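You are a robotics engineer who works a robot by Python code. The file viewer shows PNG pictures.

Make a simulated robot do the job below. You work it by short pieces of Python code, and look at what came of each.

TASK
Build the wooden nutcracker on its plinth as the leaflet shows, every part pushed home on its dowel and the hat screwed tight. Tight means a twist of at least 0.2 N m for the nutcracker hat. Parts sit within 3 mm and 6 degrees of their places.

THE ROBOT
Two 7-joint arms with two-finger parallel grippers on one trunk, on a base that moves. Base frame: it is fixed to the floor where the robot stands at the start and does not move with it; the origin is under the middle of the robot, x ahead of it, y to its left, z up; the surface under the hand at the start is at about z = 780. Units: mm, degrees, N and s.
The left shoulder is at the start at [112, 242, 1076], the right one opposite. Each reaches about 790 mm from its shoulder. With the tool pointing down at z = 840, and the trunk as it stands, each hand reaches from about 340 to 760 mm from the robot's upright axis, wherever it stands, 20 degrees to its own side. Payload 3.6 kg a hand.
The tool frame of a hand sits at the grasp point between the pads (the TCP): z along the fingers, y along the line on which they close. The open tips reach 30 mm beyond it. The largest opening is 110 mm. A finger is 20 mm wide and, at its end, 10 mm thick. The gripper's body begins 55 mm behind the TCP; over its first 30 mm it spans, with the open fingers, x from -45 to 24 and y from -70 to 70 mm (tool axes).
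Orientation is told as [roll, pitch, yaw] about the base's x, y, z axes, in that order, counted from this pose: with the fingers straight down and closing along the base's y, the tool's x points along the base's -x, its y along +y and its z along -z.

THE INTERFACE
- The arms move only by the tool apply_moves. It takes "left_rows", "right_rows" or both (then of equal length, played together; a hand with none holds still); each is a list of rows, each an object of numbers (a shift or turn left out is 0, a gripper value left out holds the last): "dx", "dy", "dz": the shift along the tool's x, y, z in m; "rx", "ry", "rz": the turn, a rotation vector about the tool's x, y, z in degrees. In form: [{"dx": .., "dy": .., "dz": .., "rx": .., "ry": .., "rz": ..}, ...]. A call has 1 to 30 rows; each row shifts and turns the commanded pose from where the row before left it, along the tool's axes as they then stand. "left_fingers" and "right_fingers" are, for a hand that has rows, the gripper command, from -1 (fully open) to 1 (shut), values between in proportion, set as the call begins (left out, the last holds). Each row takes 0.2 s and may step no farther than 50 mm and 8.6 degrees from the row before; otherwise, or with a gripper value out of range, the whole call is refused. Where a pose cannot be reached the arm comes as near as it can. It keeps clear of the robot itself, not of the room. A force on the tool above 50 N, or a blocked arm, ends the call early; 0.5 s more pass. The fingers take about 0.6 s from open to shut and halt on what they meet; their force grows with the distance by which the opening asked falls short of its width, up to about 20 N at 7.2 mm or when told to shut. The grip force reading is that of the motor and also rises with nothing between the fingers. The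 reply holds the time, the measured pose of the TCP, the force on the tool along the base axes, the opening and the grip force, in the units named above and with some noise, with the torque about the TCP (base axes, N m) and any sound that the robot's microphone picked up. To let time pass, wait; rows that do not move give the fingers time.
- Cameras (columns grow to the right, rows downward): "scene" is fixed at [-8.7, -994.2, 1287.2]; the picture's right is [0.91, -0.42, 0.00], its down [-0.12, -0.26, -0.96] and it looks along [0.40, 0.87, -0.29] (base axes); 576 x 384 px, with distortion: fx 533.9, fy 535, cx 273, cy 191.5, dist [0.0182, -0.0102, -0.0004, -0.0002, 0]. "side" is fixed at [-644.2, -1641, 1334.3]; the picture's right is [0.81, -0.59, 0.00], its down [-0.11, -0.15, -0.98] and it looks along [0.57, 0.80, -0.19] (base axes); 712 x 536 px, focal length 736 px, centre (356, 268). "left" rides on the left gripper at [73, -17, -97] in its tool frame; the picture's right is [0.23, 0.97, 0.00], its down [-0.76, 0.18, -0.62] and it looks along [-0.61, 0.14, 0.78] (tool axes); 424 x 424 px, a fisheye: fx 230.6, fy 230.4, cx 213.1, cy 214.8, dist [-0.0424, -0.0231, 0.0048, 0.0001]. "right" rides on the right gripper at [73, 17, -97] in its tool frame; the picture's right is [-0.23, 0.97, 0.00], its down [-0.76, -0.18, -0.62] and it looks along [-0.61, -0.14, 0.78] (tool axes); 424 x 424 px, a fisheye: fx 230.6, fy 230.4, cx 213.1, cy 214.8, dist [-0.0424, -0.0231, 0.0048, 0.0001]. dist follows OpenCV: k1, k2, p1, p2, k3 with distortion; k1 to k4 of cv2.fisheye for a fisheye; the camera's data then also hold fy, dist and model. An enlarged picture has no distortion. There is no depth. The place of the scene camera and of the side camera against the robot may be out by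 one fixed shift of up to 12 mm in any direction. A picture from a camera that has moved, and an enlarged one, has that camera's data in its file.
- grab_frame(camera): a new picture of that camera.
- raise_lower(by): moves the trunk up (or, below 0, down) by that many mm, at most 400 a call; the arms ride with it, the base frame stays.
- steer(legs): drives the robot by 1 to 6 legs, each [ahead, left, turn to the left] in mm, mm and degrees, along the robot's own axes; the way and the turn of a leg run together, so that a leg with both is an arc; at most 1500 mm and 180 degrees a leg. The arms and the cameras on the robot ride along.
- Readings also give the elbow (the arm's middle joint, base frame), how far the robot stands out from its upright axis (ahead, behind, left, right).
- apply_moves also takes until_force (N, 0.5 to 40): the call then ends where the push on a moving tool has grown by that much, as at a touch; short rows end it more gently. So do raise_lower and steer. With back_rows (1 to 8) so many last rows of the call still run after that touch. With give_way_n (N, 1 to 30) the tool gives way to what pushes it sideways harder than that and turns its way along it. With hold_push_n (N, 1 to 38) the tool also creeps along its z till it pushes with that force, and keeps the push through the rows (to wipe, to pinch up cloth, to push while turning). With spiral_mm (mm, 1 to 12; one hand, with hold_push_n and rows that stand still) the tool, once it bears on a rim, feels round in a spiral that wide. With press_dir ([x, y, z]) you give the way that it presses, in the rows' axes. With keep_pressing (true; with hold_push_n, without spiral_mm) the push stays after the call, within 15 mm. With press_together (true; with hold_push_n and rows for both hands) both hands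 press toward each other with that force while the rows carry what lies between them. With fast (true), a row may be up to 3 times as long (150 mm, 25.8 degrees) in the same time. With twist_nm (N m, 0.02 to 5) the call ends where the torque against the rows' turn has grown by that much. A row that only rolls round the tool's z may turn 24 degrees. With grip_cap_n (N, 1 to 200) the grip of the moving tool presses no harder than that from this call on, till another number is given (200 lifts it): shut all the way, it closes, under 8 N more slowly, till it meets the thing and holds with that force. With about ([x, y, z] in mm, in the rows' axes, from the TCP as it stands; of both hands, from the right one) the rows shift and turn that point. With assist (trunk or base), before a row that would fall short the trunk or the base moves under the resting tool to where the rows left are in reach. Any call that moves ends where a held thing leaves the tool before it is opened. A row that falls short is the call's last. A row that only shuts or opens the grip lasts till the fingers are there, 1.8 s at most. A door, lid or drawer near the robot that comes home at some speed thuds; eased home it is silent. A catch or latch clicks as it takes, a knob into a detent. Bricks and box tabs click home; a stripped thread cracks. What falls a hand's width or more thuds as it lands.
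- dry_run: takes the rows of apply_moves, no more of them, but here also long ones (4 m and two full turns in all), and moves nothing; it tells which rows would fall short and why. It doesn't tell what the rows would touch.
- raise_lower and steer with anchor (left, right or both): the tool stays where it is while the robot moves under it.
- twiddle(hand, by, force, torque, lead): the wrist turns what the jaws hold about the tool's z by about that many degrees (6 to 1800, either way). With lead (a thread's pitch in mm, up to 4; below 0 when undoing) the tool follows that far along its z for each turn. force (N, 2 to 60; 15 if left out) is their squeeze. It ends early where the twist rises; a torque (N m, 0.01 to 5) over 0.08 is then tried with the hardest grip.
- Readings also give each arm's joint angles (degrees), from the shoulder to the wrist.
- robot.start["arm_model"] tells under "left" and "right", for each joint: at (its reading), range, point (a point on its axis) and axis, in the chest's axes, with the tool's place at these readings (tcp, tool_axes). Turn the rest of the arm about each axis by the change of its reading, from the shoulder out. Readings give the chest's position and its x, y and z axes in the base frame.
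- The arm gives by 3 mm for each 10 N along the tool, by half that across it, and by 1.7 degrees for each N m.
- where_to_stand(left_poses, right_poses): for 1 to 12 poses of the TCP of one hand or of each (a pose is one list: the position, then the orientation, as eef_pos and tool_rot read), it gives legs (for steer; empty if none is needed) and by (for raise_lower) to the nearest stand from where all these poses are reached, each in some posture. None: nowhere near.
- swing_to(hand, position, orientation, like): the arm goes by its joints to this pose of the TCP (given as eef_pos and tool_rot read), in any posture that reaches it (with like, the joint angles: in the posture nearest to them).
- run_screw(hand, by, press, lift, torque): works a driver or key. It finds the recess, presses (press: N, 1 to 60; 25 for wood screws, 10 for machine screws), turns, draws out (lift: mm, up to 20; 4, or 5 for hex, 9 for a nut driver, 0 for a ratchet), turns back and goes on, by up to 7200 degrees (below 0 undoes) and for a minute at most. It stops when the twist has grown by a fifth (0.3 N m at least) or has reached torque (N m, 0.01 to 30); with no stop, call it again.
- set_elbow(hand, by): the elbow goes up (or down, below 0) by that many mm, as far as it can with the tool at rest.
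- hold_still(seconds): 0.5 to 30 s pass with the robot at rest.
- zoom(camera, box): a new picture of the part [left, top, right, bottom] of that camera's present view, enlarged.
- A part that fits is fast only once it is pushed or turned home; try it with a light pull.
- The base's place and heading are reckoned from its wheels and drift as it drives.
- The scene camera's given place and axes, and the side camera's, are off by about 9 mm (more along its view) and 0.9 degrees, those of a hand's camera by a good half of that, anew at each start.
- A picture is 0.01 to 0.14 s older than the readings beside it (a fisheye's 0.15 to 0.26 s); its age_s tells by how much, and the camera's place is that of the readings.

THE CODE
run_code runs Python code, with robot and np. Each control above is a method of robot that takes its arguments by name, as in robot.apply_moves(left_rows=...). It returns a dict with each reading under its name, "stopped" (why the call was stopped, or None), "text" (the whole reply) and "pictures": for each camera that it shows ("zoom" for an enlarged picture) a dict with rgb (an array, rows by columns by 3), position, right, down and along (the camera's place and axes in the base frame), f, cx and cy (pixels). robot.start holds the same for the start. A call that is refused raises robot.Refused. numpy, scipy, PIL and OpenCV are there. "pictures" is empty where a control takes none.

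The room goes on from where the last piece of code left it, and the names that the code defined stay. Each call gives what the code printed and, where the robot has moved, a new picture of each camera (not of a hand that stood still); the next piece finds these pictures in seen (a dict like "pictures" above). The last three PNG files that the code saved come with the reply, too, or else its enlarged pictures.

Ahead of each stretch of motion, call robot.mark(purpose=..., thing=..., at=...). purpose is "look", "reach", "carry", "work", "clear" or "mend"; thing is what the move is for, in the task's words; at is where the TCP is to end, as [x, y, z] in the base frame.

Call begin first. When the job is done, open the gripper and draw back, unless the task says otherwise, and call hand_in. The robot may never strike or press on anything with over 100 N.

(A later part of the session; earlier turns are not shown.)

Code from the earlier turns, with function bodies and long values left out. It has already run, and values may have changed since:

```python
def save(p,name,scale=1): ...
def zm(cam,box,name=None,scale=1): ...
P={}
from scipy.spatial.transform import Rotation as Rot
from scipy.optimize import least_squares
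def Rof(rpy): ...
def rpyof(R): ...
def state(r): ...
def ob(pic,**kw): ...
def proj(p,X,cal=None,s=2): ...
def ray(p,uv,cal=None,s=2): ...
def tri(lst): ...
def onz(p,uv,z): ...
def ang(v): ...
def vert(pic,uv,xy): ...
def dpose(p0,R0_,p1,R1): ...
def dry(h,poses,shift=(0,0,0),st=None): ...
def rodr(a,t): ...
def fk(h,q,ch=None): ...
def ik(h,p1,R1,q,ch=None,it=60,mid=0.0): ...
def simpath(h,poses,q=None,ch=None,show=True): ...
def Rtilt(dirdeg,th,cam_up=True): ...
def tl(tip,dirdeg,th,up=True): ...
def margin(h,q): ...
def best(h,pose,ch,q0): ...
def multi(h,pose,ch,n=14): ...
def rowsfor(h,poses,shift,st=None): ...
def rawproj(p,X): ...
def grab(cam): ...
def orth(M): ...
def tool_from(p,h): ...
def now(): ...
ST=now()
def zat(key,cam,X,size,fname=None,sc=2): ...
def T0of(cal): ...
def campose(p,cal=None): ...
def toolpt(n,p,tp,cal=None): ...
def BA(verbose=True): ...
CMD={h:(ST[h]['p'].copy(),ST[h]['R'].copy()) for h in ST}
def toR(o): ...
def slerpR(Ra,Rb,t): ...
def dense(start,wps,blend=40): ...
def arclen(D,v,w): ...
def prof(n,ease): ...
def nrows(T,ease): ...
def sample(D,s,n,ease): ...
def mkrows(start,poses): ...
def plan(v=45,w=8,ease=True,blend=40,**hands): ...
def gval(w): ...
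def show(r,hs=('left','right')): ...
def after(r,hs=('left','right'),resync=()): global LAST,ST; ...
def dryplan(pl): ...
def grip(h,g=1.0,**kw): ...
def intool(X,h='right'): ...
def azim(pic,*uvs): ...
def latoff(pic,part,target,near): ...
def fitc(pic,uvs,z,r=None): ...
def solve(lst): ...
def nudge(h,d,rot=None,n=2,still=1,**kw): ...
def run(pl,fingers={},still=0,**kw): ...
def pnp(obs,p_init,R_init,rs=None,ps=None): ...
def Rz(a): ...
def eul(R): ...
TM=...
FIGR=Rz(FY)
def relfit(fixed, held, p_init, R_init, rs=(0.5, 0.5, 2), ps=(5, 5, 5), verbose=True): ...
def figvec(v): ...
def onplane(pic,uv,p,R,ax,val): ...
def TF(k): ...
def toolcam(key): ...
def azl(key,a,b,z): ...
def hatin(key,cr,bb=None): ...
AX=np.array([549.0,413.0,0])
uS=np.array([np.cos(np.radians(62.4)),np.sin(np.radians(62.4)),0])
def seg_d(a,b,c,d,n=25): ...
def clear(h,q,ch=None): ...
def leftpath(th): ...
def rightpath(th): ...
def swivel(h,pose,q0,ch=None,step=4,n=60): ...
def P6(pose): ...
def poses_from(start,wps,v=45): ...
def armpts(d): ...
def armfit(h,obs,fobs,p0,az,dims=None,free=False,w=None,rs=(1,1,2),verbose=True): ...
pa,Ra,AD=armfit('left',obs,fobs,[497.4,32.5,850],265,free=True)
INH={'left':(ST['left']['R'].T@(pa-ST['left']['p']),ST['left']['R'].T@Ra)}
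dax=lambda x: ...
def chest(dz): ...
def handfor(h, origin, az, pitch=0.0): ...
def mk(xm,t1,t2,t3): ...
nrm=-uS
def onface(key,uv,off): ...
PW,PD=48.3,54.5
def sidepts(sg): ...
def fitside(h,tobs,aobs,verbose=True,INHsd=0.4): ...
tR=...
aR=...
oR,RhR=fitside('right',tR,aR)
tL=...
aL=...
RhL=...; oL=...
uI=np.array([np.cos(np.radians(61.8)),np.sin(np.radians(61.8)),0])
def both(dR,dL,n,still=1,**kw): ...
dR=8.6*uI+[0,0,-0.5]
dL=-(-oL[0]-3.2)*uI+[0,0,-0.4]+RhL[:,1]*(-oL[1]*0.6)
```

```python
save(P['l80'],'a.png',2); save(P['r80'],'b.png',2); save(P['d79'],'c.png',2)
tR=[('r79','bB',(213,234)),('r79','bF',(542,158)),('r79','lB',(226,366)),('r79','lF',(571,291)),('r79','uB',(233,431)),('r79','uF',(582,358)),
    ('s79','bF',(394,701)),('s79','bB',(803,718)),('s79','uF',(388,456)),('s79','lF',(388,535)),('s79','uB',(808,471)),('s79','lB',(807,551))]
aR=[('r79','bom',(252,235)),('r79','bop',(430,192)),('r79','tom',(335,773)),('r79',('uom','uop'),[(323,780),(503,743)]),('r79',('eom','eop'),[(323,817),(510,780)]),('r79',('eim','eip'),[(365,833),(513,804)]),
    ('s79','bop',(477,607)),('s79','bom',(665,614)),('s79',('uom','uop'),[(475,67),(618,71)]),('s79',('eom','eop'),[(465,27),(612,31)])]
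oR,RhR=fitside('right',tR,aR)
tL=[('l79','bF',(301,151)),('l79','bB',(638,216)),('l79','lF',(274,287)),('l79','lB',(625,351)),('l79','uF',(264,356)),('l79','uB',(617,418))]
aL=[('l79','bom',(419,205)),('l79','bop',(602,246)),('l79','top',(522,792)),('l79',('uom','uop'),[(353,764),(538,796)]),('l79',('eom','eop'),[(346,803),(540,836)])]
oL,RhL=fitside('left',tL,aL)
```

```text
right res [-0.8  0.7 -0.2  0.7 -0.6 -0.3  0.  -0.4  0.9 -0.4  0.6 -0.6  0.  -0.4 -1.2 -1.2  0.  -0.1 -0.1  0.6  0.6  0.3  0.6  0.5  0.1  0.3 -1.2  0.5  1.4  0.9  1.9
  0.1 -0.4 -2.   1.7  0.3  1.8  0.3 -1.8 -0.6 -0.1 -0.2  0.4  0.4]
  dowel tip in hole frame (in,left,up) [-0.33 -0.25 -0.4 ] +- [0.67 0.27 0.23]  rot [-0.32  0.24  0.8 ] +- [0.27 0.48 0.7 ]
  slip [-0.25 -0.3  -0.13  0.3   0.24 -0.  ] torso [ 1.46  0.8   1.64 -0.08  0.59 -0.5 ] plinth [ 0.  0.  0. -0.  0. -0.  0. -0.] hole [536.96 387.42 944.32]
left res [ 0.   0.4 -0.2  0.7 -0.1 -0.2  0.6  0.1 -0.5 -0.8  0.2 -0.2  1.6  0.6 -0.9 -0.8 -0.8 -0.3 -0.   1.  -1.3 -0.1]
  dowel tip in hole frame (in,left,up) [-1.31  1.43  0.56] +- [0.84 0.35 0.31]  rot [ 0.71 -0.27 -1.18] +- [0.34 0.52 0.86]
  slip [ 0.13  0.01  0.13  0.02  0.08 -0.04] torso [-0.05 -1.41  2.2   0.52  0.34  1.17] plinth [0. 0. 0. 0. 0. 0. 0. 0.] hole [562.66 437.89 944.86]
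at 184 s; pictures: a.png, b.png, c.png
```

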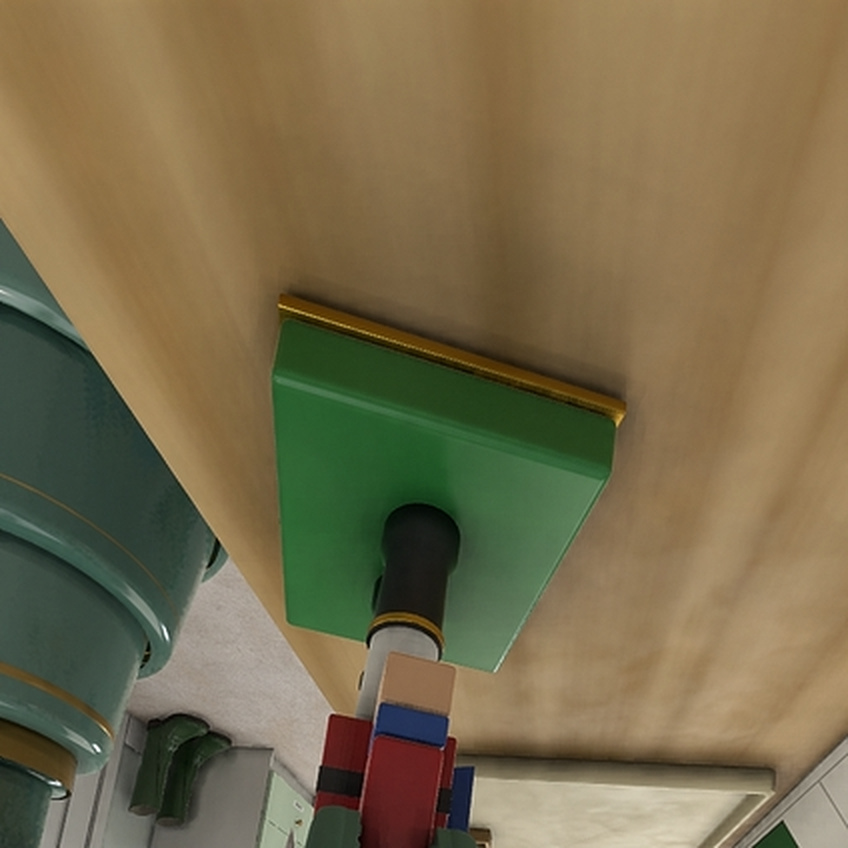

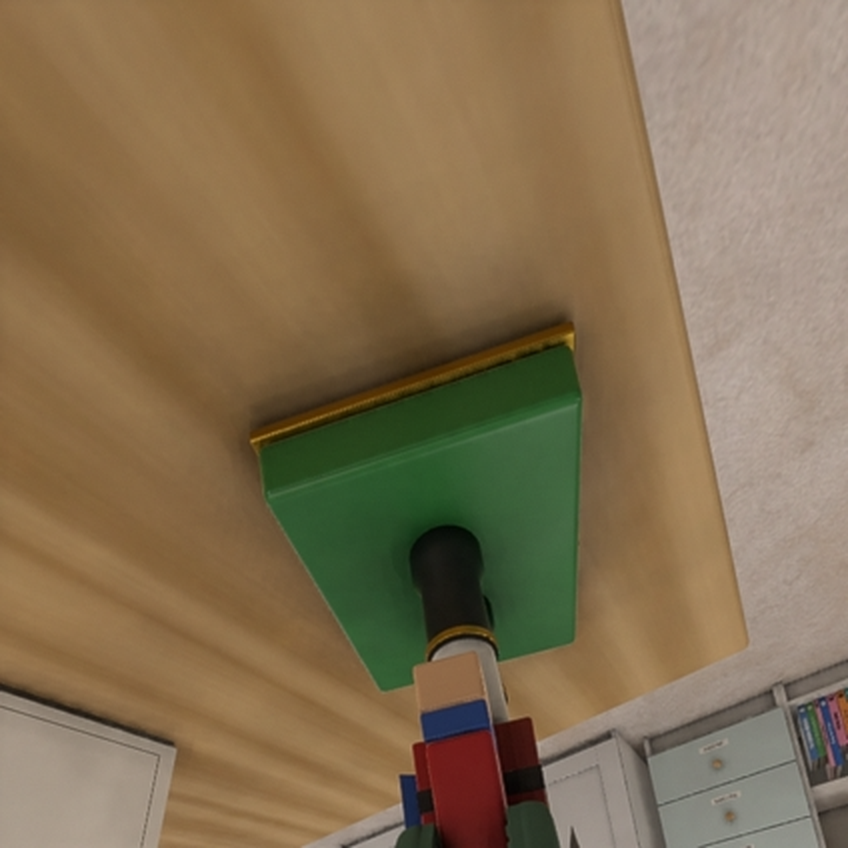

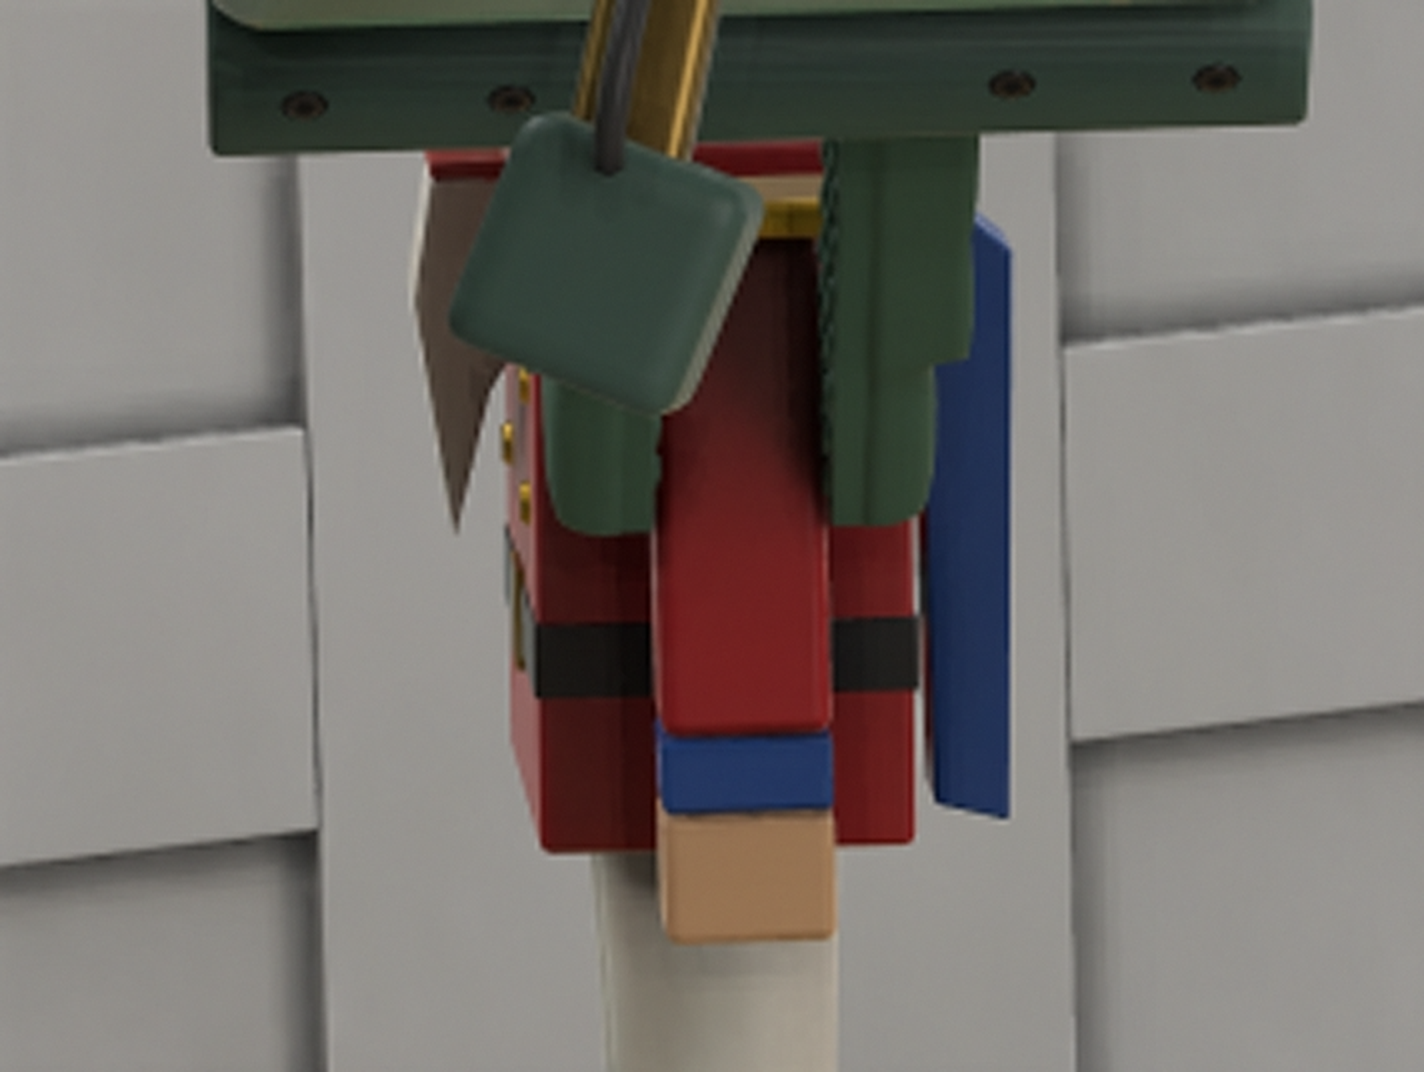

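```python
uI=np.array([np.cos(np.radians(62.6)),np.sin(np.radians(62.6)),0]); uF=FIGR[:,0].copy()
def path(h,lat,steps):
    p,R=CMD[h]; s=1 if h=='right' else -1
    L=[(p+lat*0.6,R),(p+lat,R)]
    return L+[(p+lat+s*uI*x,R) for x in np.cumsum(steps)]
pl={'right':path('right',0.4*uF+[0,0,0.2],[0.6,0.8]+[1.2]*8),'left':path('left',1.0*uF+[0,0,-0.4],[0.8,1.0]+[1.25]*8)}
robot.mark(purpose='work',thing='nutcracker arms',at=[float(x) for x in pl['right'][-1][0]])
b={h:ST[h]['p'].copy() for h in pl}
r=run(pl,until_force=5)
for h in pl:
    Rh=RhR if h=='right' else RhL; print('  ',h,'moved (in,left,up)',Rh.T@(ST[h]['p']-b[h]),'force',Rh.T@np.array(r[h+'_ft_force']))
zat('r81','right',AX-35*uS+[0,0,918],95,'a.png'); zat('l81','left',AX+35*uS+[0,0,918],95,'b.png'); zat('s81','scene',AX-35*uS+[0,0,915],110,'c.png')
```

```text
t 187.2 stopped: None
  right pos [519.63 357.81 950.84] rot [  0.09 -44.12  62.22] err [0.7  1.66 0.63] F [-0.3, -0.3, -1.5] T [0.0, 0.01, 0.04] w 17.2 gf 19.9 q [73, 14, -108, 101, -161, 45, -140]
  left pos [580.56 473.05 949.71] rot [   0.55  -45.14 -117.96] err [2.29 2.28 1.57] F [0.4, 0.0, 1.8] T [-0.06, 0.02, 0.05] w 16.9 gf 19.5 q [52, 37, -57, 66, 138, -107, -66]
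  > left joints allow a turn about the tool's z of: [140.0, -260.0]
  > right joints allow a turn about the tool's z of: [350.0, -50.0]
   right moved (in,left,up) [11.65  2.05 -0.27] force [-0.4   0.11 -1.5 ]
   left moved (in,left,up) [ 9.82 -1.92 -1.42] force [-0.19  0.34  1.8 ]
at 187 s; pictures: scene, right, left, side, a.png, b.png, c.png
```

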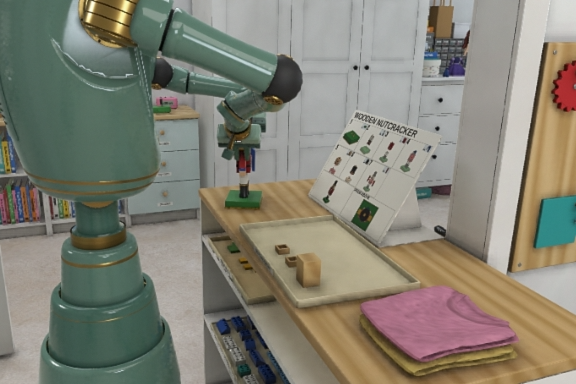

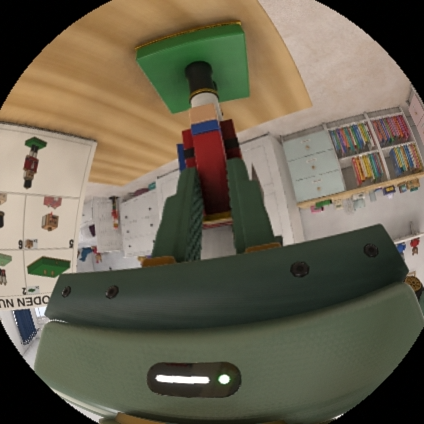

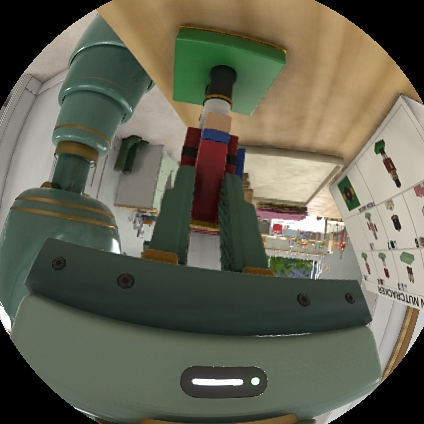

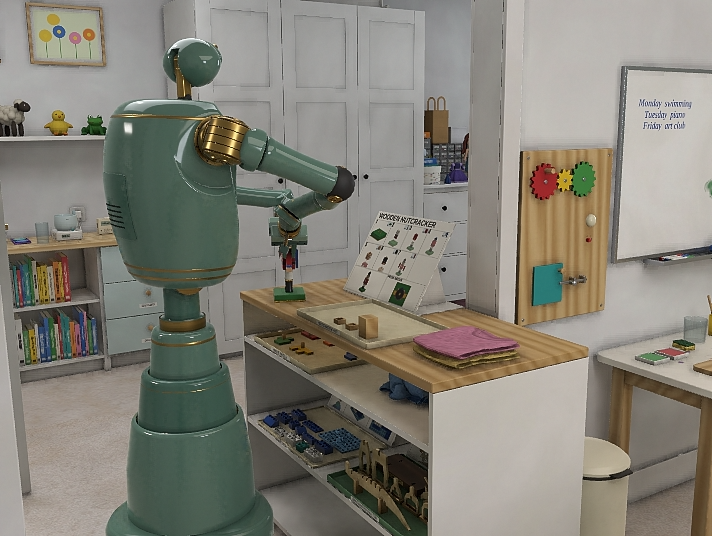

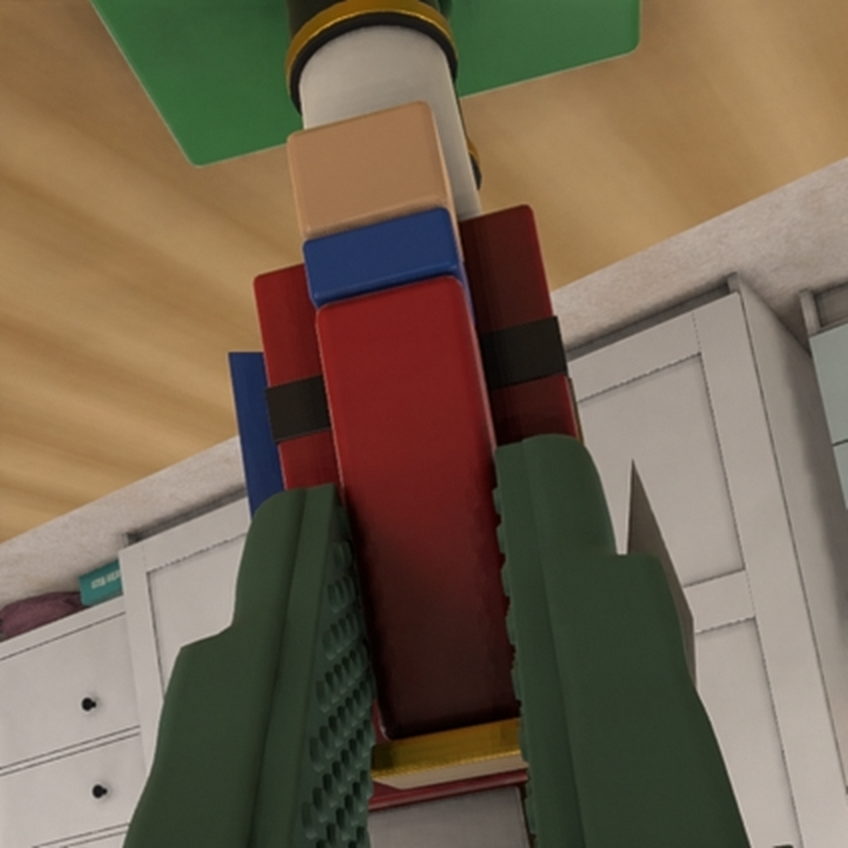

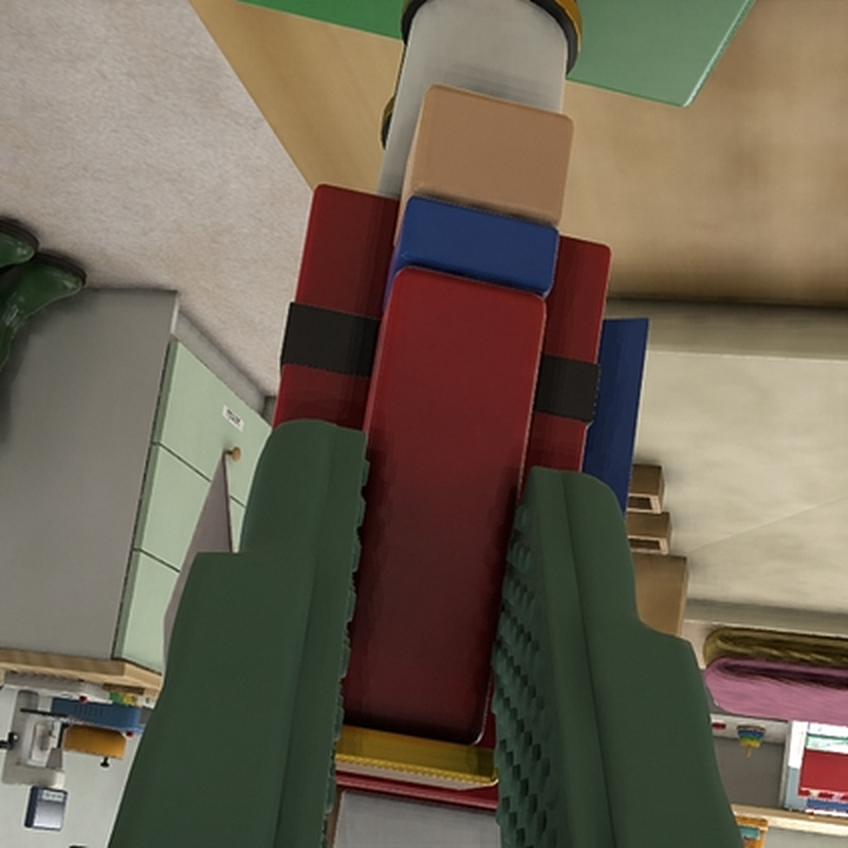

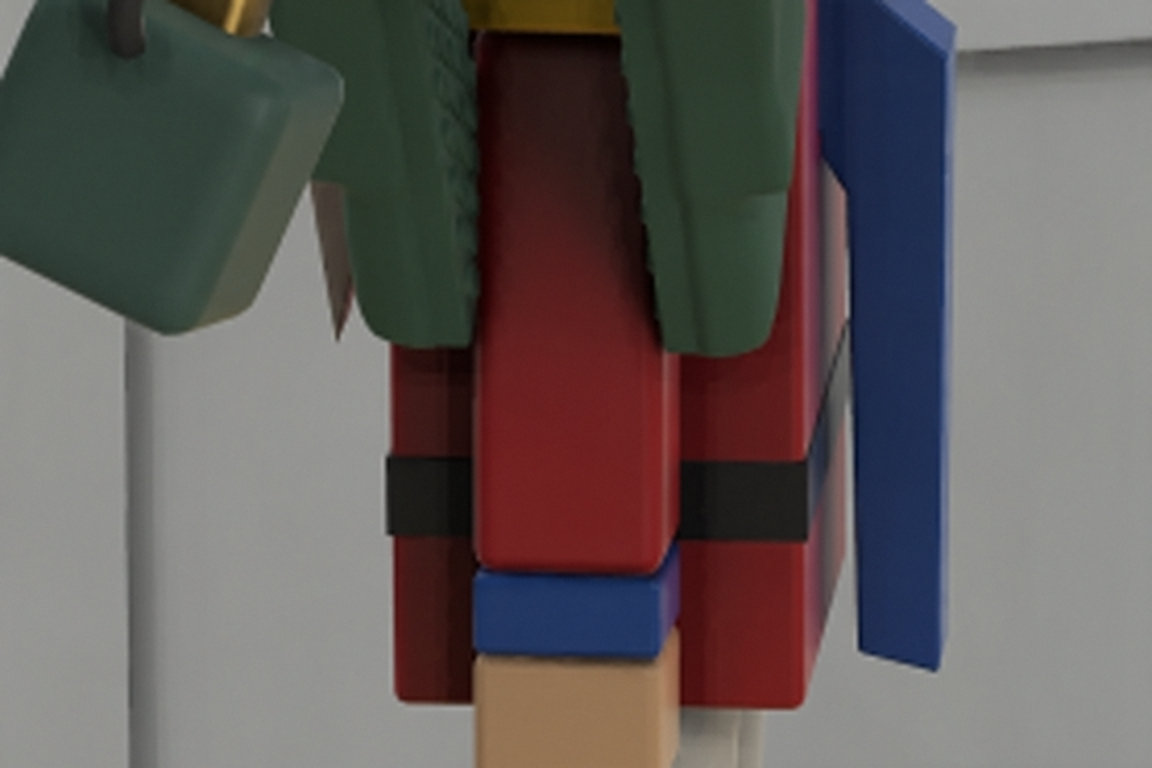

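```python
def path2(h,lat,dist,n):
    p,R=CMD[h]; s=1 if h=='right' else -1
    return [(p+lat*min(1,(i+1)/2)+s*uI*dist*(i+1)/n,R) for i in range(n)]
pl={'right':path2('right',-0.4*uF+[0,0,-0.5],9.5,12),'left':path2('left',-0.4*uF+[0,0,0.3],11.5,12)}
robot.mark(purpose='work',thing='nutcracker arms',at=[float(x) for x in CMD['right'][0]+3.5*uI])
b={h:ST[h]['p'].copy() for h in pl}
r=run(pl,until_force=12)
for h in pl:
    Rh=RhR if h=='right' else RhL; print('  ',h,'moved (in,left,up)',Rh.T@(ST[h]['p']-b[h]),'force',Rh.T@np.array(r[h+'_ft_force']))
zat('r82','right',AX-35*uS+[0,0,918],95,'a.png'); zat('l82','left',AX+35*uS+[0,0,918],95,'b.png'); zat('s82','scene',AX-35*uS+[0,0,915],110,'c.png')
```

```text
t 189.6 stopped: stopped in row 9 (left hand): the force on the tool changed by as much as was asked; the commanded pose now lies on the row's line, as far along as the tool got
  right pos [520.93 360.08 951.93] rot [  0.07 -44.02  62.22] err [-2.73 -4.33  2.22] F [-1.3, -2.2, -1.6] T [-0.17, 0.1, 0.03] w 17.2 gf 20.3 q [73, 14, -108, 100, -161, 45, -140]
  left pos [579.69 469.34 950.81] rot [   0.38  -44.63 -117.75] err [6.35 8.96 2.36] F [0.8, 0.9, 0.7] T [0.08, -0.06, 0.04] w 16.9 gf 20.0 q [52, 38, -57, 67, 137, -106, -66]
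  > left joints allow a turn about the tool's z of: [140.0, -260.0]
  > right joints allow a turn about the tool's z of: [350.0, -50.0]
  > stopped in row 9 (left hand): the force on the tool changed by as much as was asked; the commanded pose now lies on the row's line, as far along as the tool got
   right moved (in,left,up) [ 2.6  -0.07  1.11] force [-2.54  0.1  -1.62]
   left moved (in,left,up) [3.71 0.86 1.12] force [-1.17  0.31  0.7 ]
at 190 s; pictures: scene, side, a.png, b.png, c.png
```

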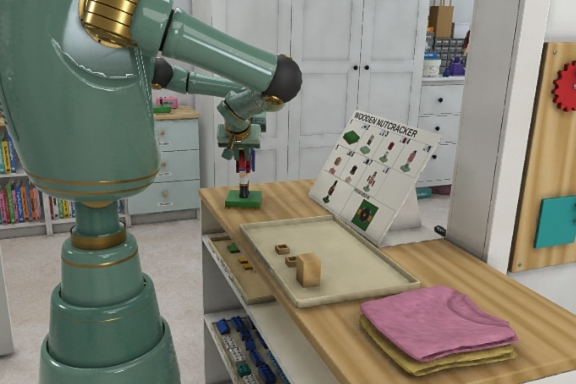

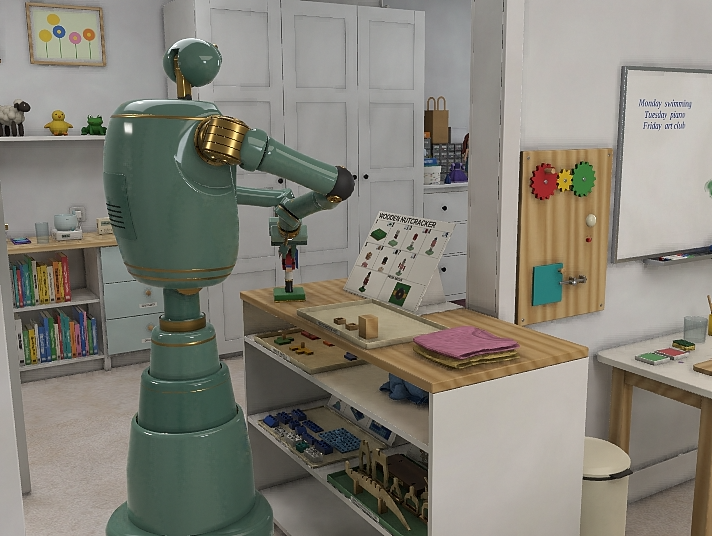

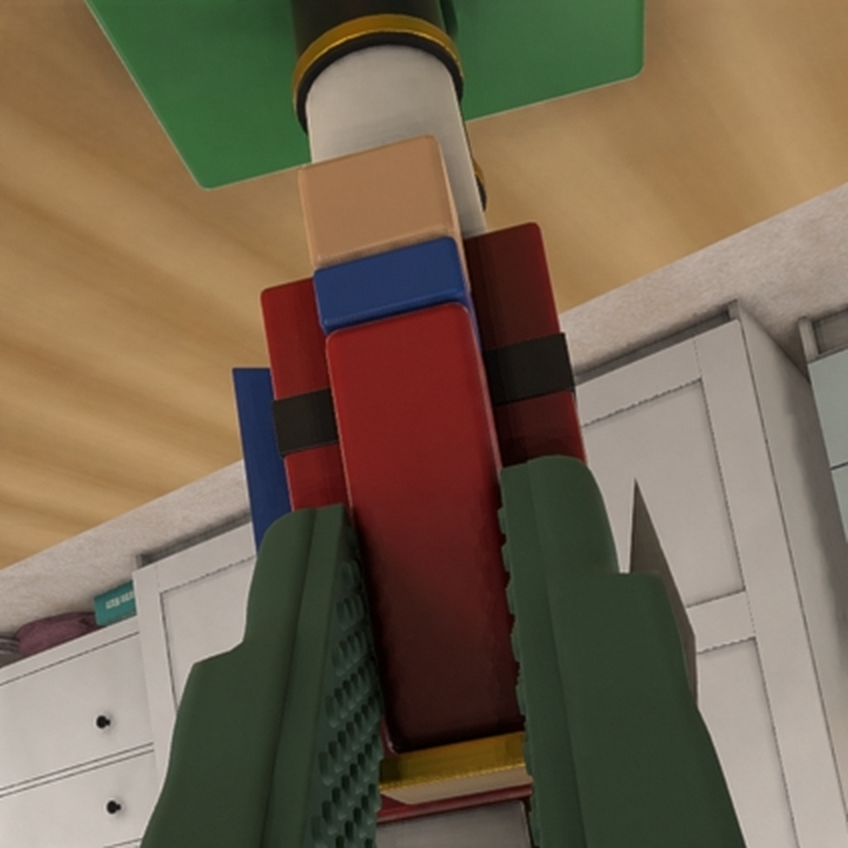

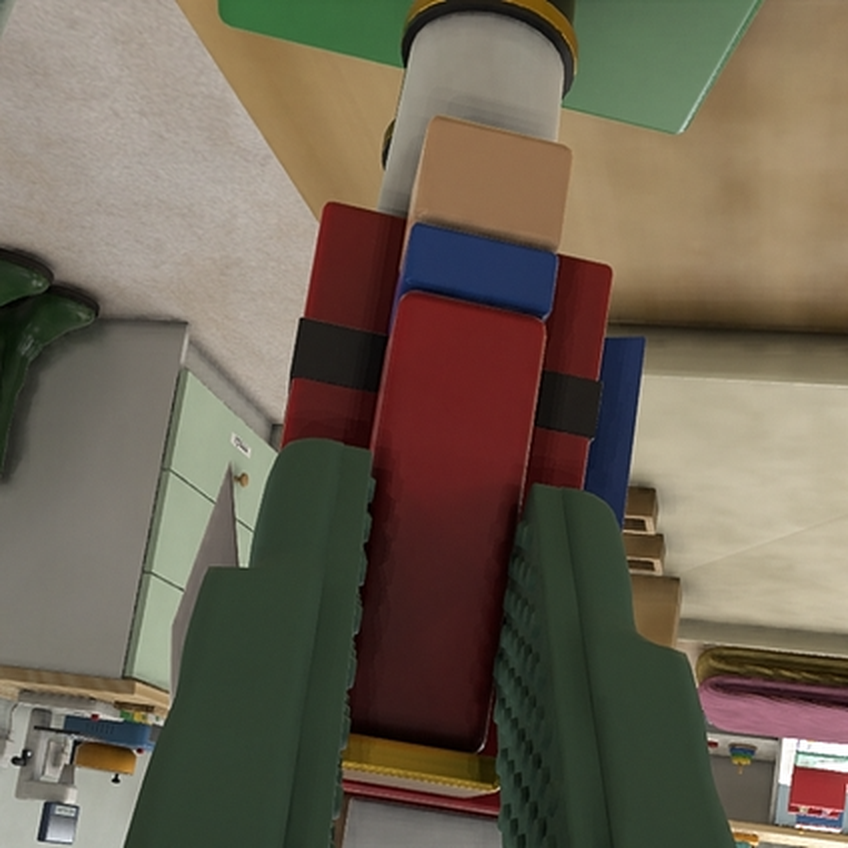

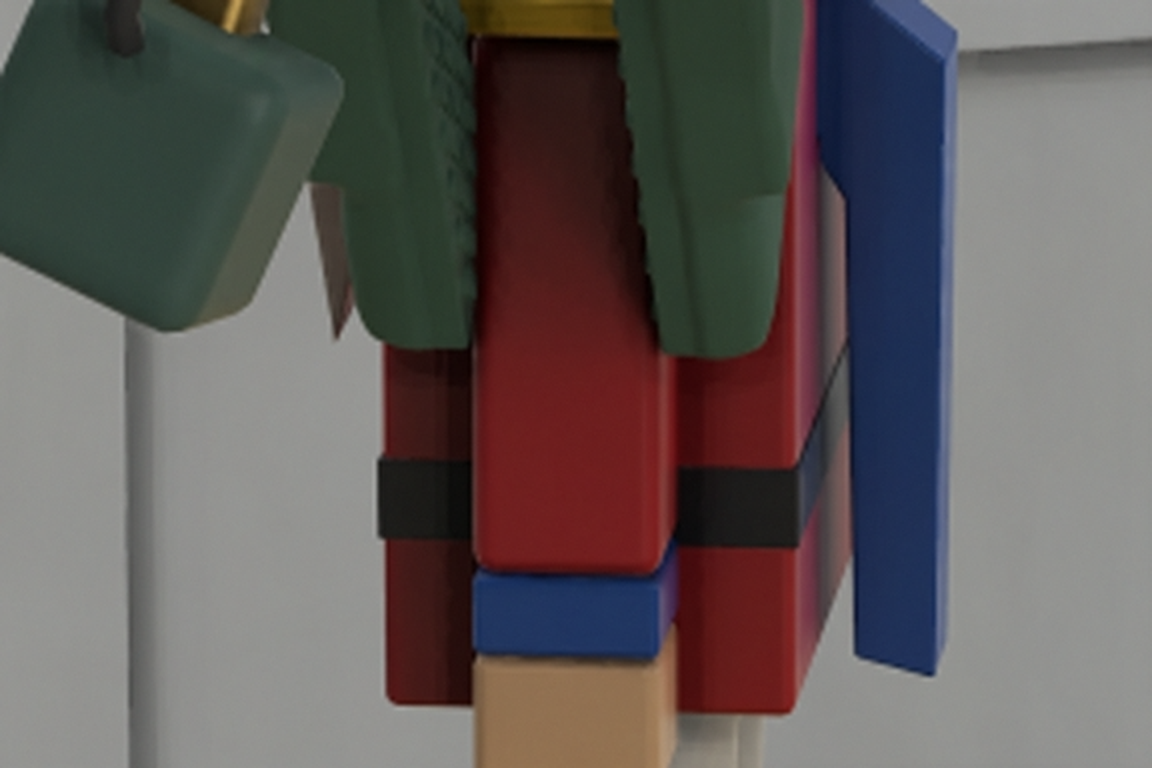

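```python
print(r['text'])
tR=[('r82','bB',(260,290)),('r82','bF',(540,221)),('r82','lB',(272,401)),('r82','lF',(566,333)),('r82','uB',(278,455)),('r82','uF',(576,390)),
    ('s82','bF',(385,704)),('s82','bB',(795,716)),('s82','uF',(377,459)),('s82','lF',(378,538)),('s82','uB',(799,468)),('s82','lB',(798,548))]
aR=[('r82','bom',(326,335)),('r82','bop',(467,300)),('r82','tom',(389,755)),('r82',('uom','uop'),[(381,760),(523,731)]),('r82',('eom','eop'),[(381,791),(526,762)]),('r82',('eim','eip'),[(408,806),(529,783)]),
    ('s82','bop',(474,568)),('s82','bom',(663,575)),('s82',('uom','uop'),[(472,35),(612,38)])]
oR,RhR=fitside('right',tR,aR)
tL=[('l82','bF',(324,200)),('l82','bB',(613,264)),('l82','lF',(300,317)),('l82','lB',(603,380)),('l82','uF',(291,377)),('l82','uB',(596,438))]
aL=[('l82','bom',(400,287)),('l82','bop',(548,319)),('l82','top',(483,756)),('l82',('uom','uop'),[(350,733),(494,758)]),('l82',('eom','eop'),[(345,763),(497,790)])]
oL,RhL=fitside('left',tL,aL)
zat('r83','right',AX-35*uS+[0,0,955],40,'a.png'); zat('l83','left',AX+35*uS+[0,0,955],40,'b.png'); zat('d83','side',AX-35*uS+[0,0,915],150,'c.png')
```

```text
time: 189.6
left_eef_pos: [578.5, 470.9, 949.6]
left_tool_rot: [0.4, -44.5, -117.6]
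left_ft_force: [0.8, 0.9, 0.7]
left_ft_torque: [0.08, -0.06, 0.04]
left_grip_width: 16.9
left_finger_force: 20.0
left_joint angles: [52.0, 37.5, -56.7, 67.1, 136.9, -106.4, -65.6]
left_elbow: [369.0, 672.6, 1139.1]
right_eef_pos: [520.6, 358.5, 951.0]
right_tool_rot: [0.2, -43.9, 62.1]
right_ft_force: [-1.3, -2.2, -1.6]
right_ft_torque: [-0.17, 0.1, 0.03]
right_grip_width: 17.2
right_finger_force: 20.3
right_joint angles: [73.0, 13.9, -107.5, 100.1, -161.2, 44.7, -139.7]
right_elbow: [446.3, -30.8, 1186.4]
left joints allow a turn about the tool's z of: [140.0, -260.0]
right joints allow a turn about the tool's z of: [350.0, -50.0]
trunk travel left (down, up): [-417.0, 346.0]
robot x, y, heading: [119.4, 258.8, -0.1]
stands out: [584.0, 312.0, 487.0, 350.0]
chest position: [142.6, 260.4, 1303.3]
chest axes: [[0.998, -0.0013, -0.0638], [0.0013, 1.0, -0.0002], [0.0638, 0.0001, 0.998]]
stopped in row 9 (left hand): the force on the tool changed by as much as was asked; the commanded pose now lies on the row's line, as far along as the tool got
right res [-0.4  0.4 -0.4  0.2 -0.5 -0.2 -0.3 -0.6  1.   0.4  0.2 -1.   0.5 -0.9 -1.2 -1.1  0.3 -0.6  0.1  0.1 -0.1  0.8  0.4  1.1  0.1 -0.4 -1.7  0.6  1.9  1.5  1.
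 -0.7 -0.1 -1.8  2.   1.   2.5  0.9 -2.5  0.2 -0.5  0. ]
  dowel tip in hole frame (in,left,up) [13.62  0.2  -0.25] +- [0.65 0.23 0.27]  rot [0.32 0.06 0.72] +- [0.28 0.48 0.68]
  slip [-0.11 -0.15  0.02  0.68  0.12  0.03] torso [ 0.79  1.73  2.44 -0.3   0.12 -0.33] plinth [ 0.  0. -0. -0.  0. -0.  0. -0.] hole [535.87 388.54 945.11]
left res [ 0.   0.4  0.3  0.7 -0.   0.   0.3 -0.  -0.5 -0.6 -0.  -0.6  2.1  0.3 -1.3 -0.6 -0.6 -0.8 -0.   0.9 -1.8 -0.2]
  dowel tip in hole frame (in,left,up) [13.61 -0.   -0.67] +- [0.84 0.28 0.37]  rot [0.37 0.16 0.74] +- [0.36 0.52 0.84]
  slip [ 0.06  0.   -0.01 -0.03  0.08 -0.01] torso [ 0.84 -0.35  2.65  0.36  0.13 -0.46] plinth [0. 0. 0. 0. 0. 0. 0. 0.] hole [564.09 438.73 945.29]
at 190 s; pictures: a.png, b.png, c.png
```

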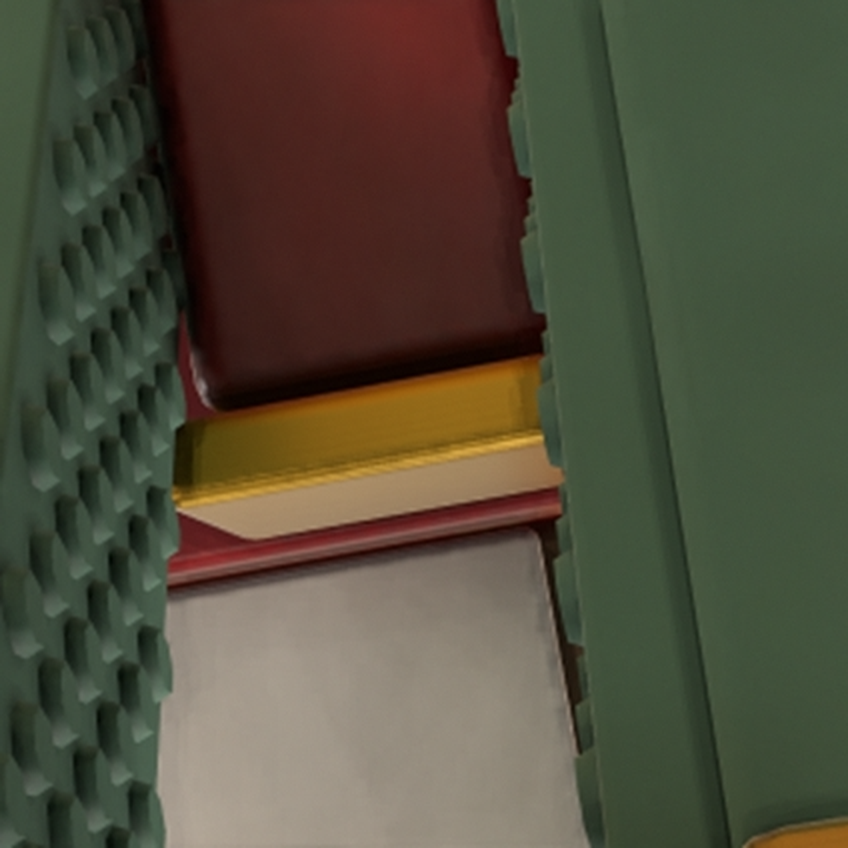

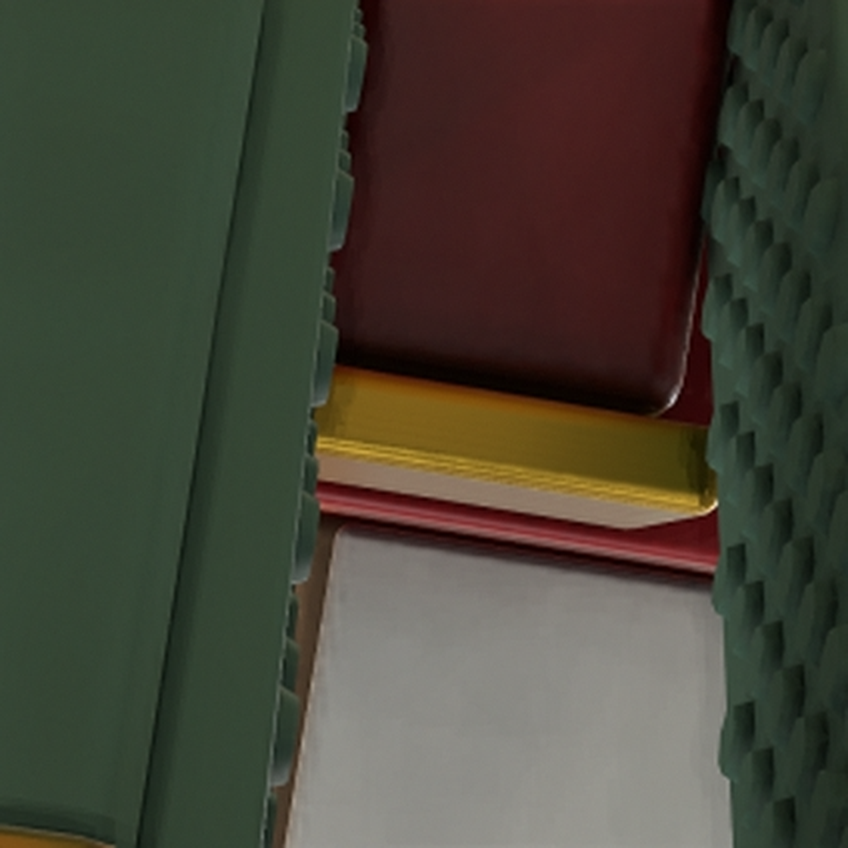

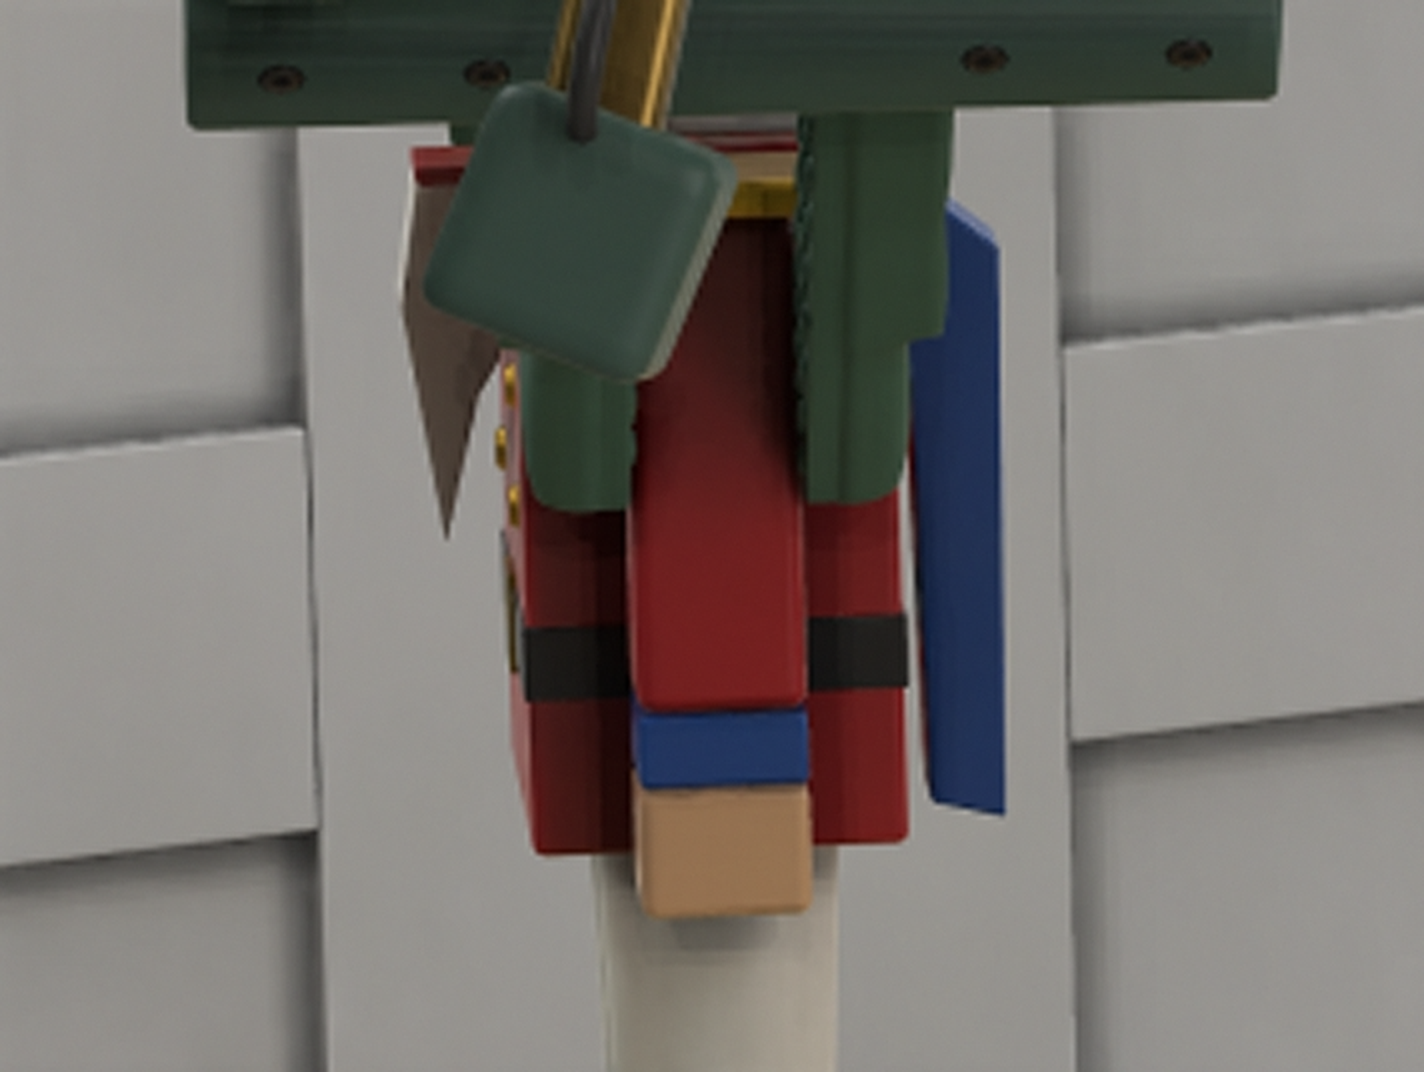

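```python
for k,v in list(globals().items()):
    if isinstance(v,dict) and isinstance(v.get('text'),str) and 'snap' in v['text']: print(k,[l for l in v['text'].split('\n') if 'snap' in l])
pl={'right':path2('right',np.zeros(3),11,14),'left':path2('left',np.zeros(3),11,14)}
robot.mark(purpose='work',thing='nutcracker arms',at=[float(x) for x in CMD['right'][0]+1*uI])
b={h:ST[h]['p'].copy() for h in pl}
r=run(pl,until_force=18)
for h in pl:
    Rh=RhR if h=='right' else RhL; print('  ',h,'moved (in,left,up)',Rh.T@(ST[h]['p']-b[h]),'force',Rh.T@np.array(r[h+'_ft_force']))
zat('r84','right',AX-35*uS+[0,0,918],95,'a.png'); zat('l84','left',AX+35*uS+[0,0,918],95,'b.png'); zat('s84','scene',AX-35*uS+[0,0,915],110,'c.png')
```

```text
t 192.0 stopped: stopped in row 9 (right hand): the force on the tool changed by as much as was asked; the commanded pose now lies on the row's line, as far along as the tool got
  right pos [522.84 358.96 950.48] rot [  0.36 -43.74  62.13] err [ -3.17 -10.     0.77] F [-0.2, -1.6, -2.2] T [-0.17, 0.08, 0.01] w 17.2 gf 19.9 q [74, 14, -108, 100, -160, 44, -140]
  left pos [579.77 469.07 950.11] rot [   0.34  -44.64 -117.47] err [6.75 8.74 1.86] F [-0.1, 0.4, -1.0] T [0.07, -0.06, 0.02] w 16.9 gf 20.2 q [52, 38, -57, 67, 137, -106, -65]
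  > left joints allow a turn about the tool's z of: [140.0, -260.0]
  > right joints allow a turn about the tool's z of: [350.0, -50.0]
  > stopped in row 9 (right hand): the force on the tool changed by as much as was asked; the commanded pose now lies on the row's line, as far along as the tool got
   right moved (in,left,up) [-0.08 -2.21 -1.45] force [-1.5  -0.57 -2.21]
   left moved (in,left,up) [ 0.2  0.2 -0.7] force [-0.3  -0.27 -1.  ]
at 192 s; pictures: scene, side, a.png, b.png, c.png
```

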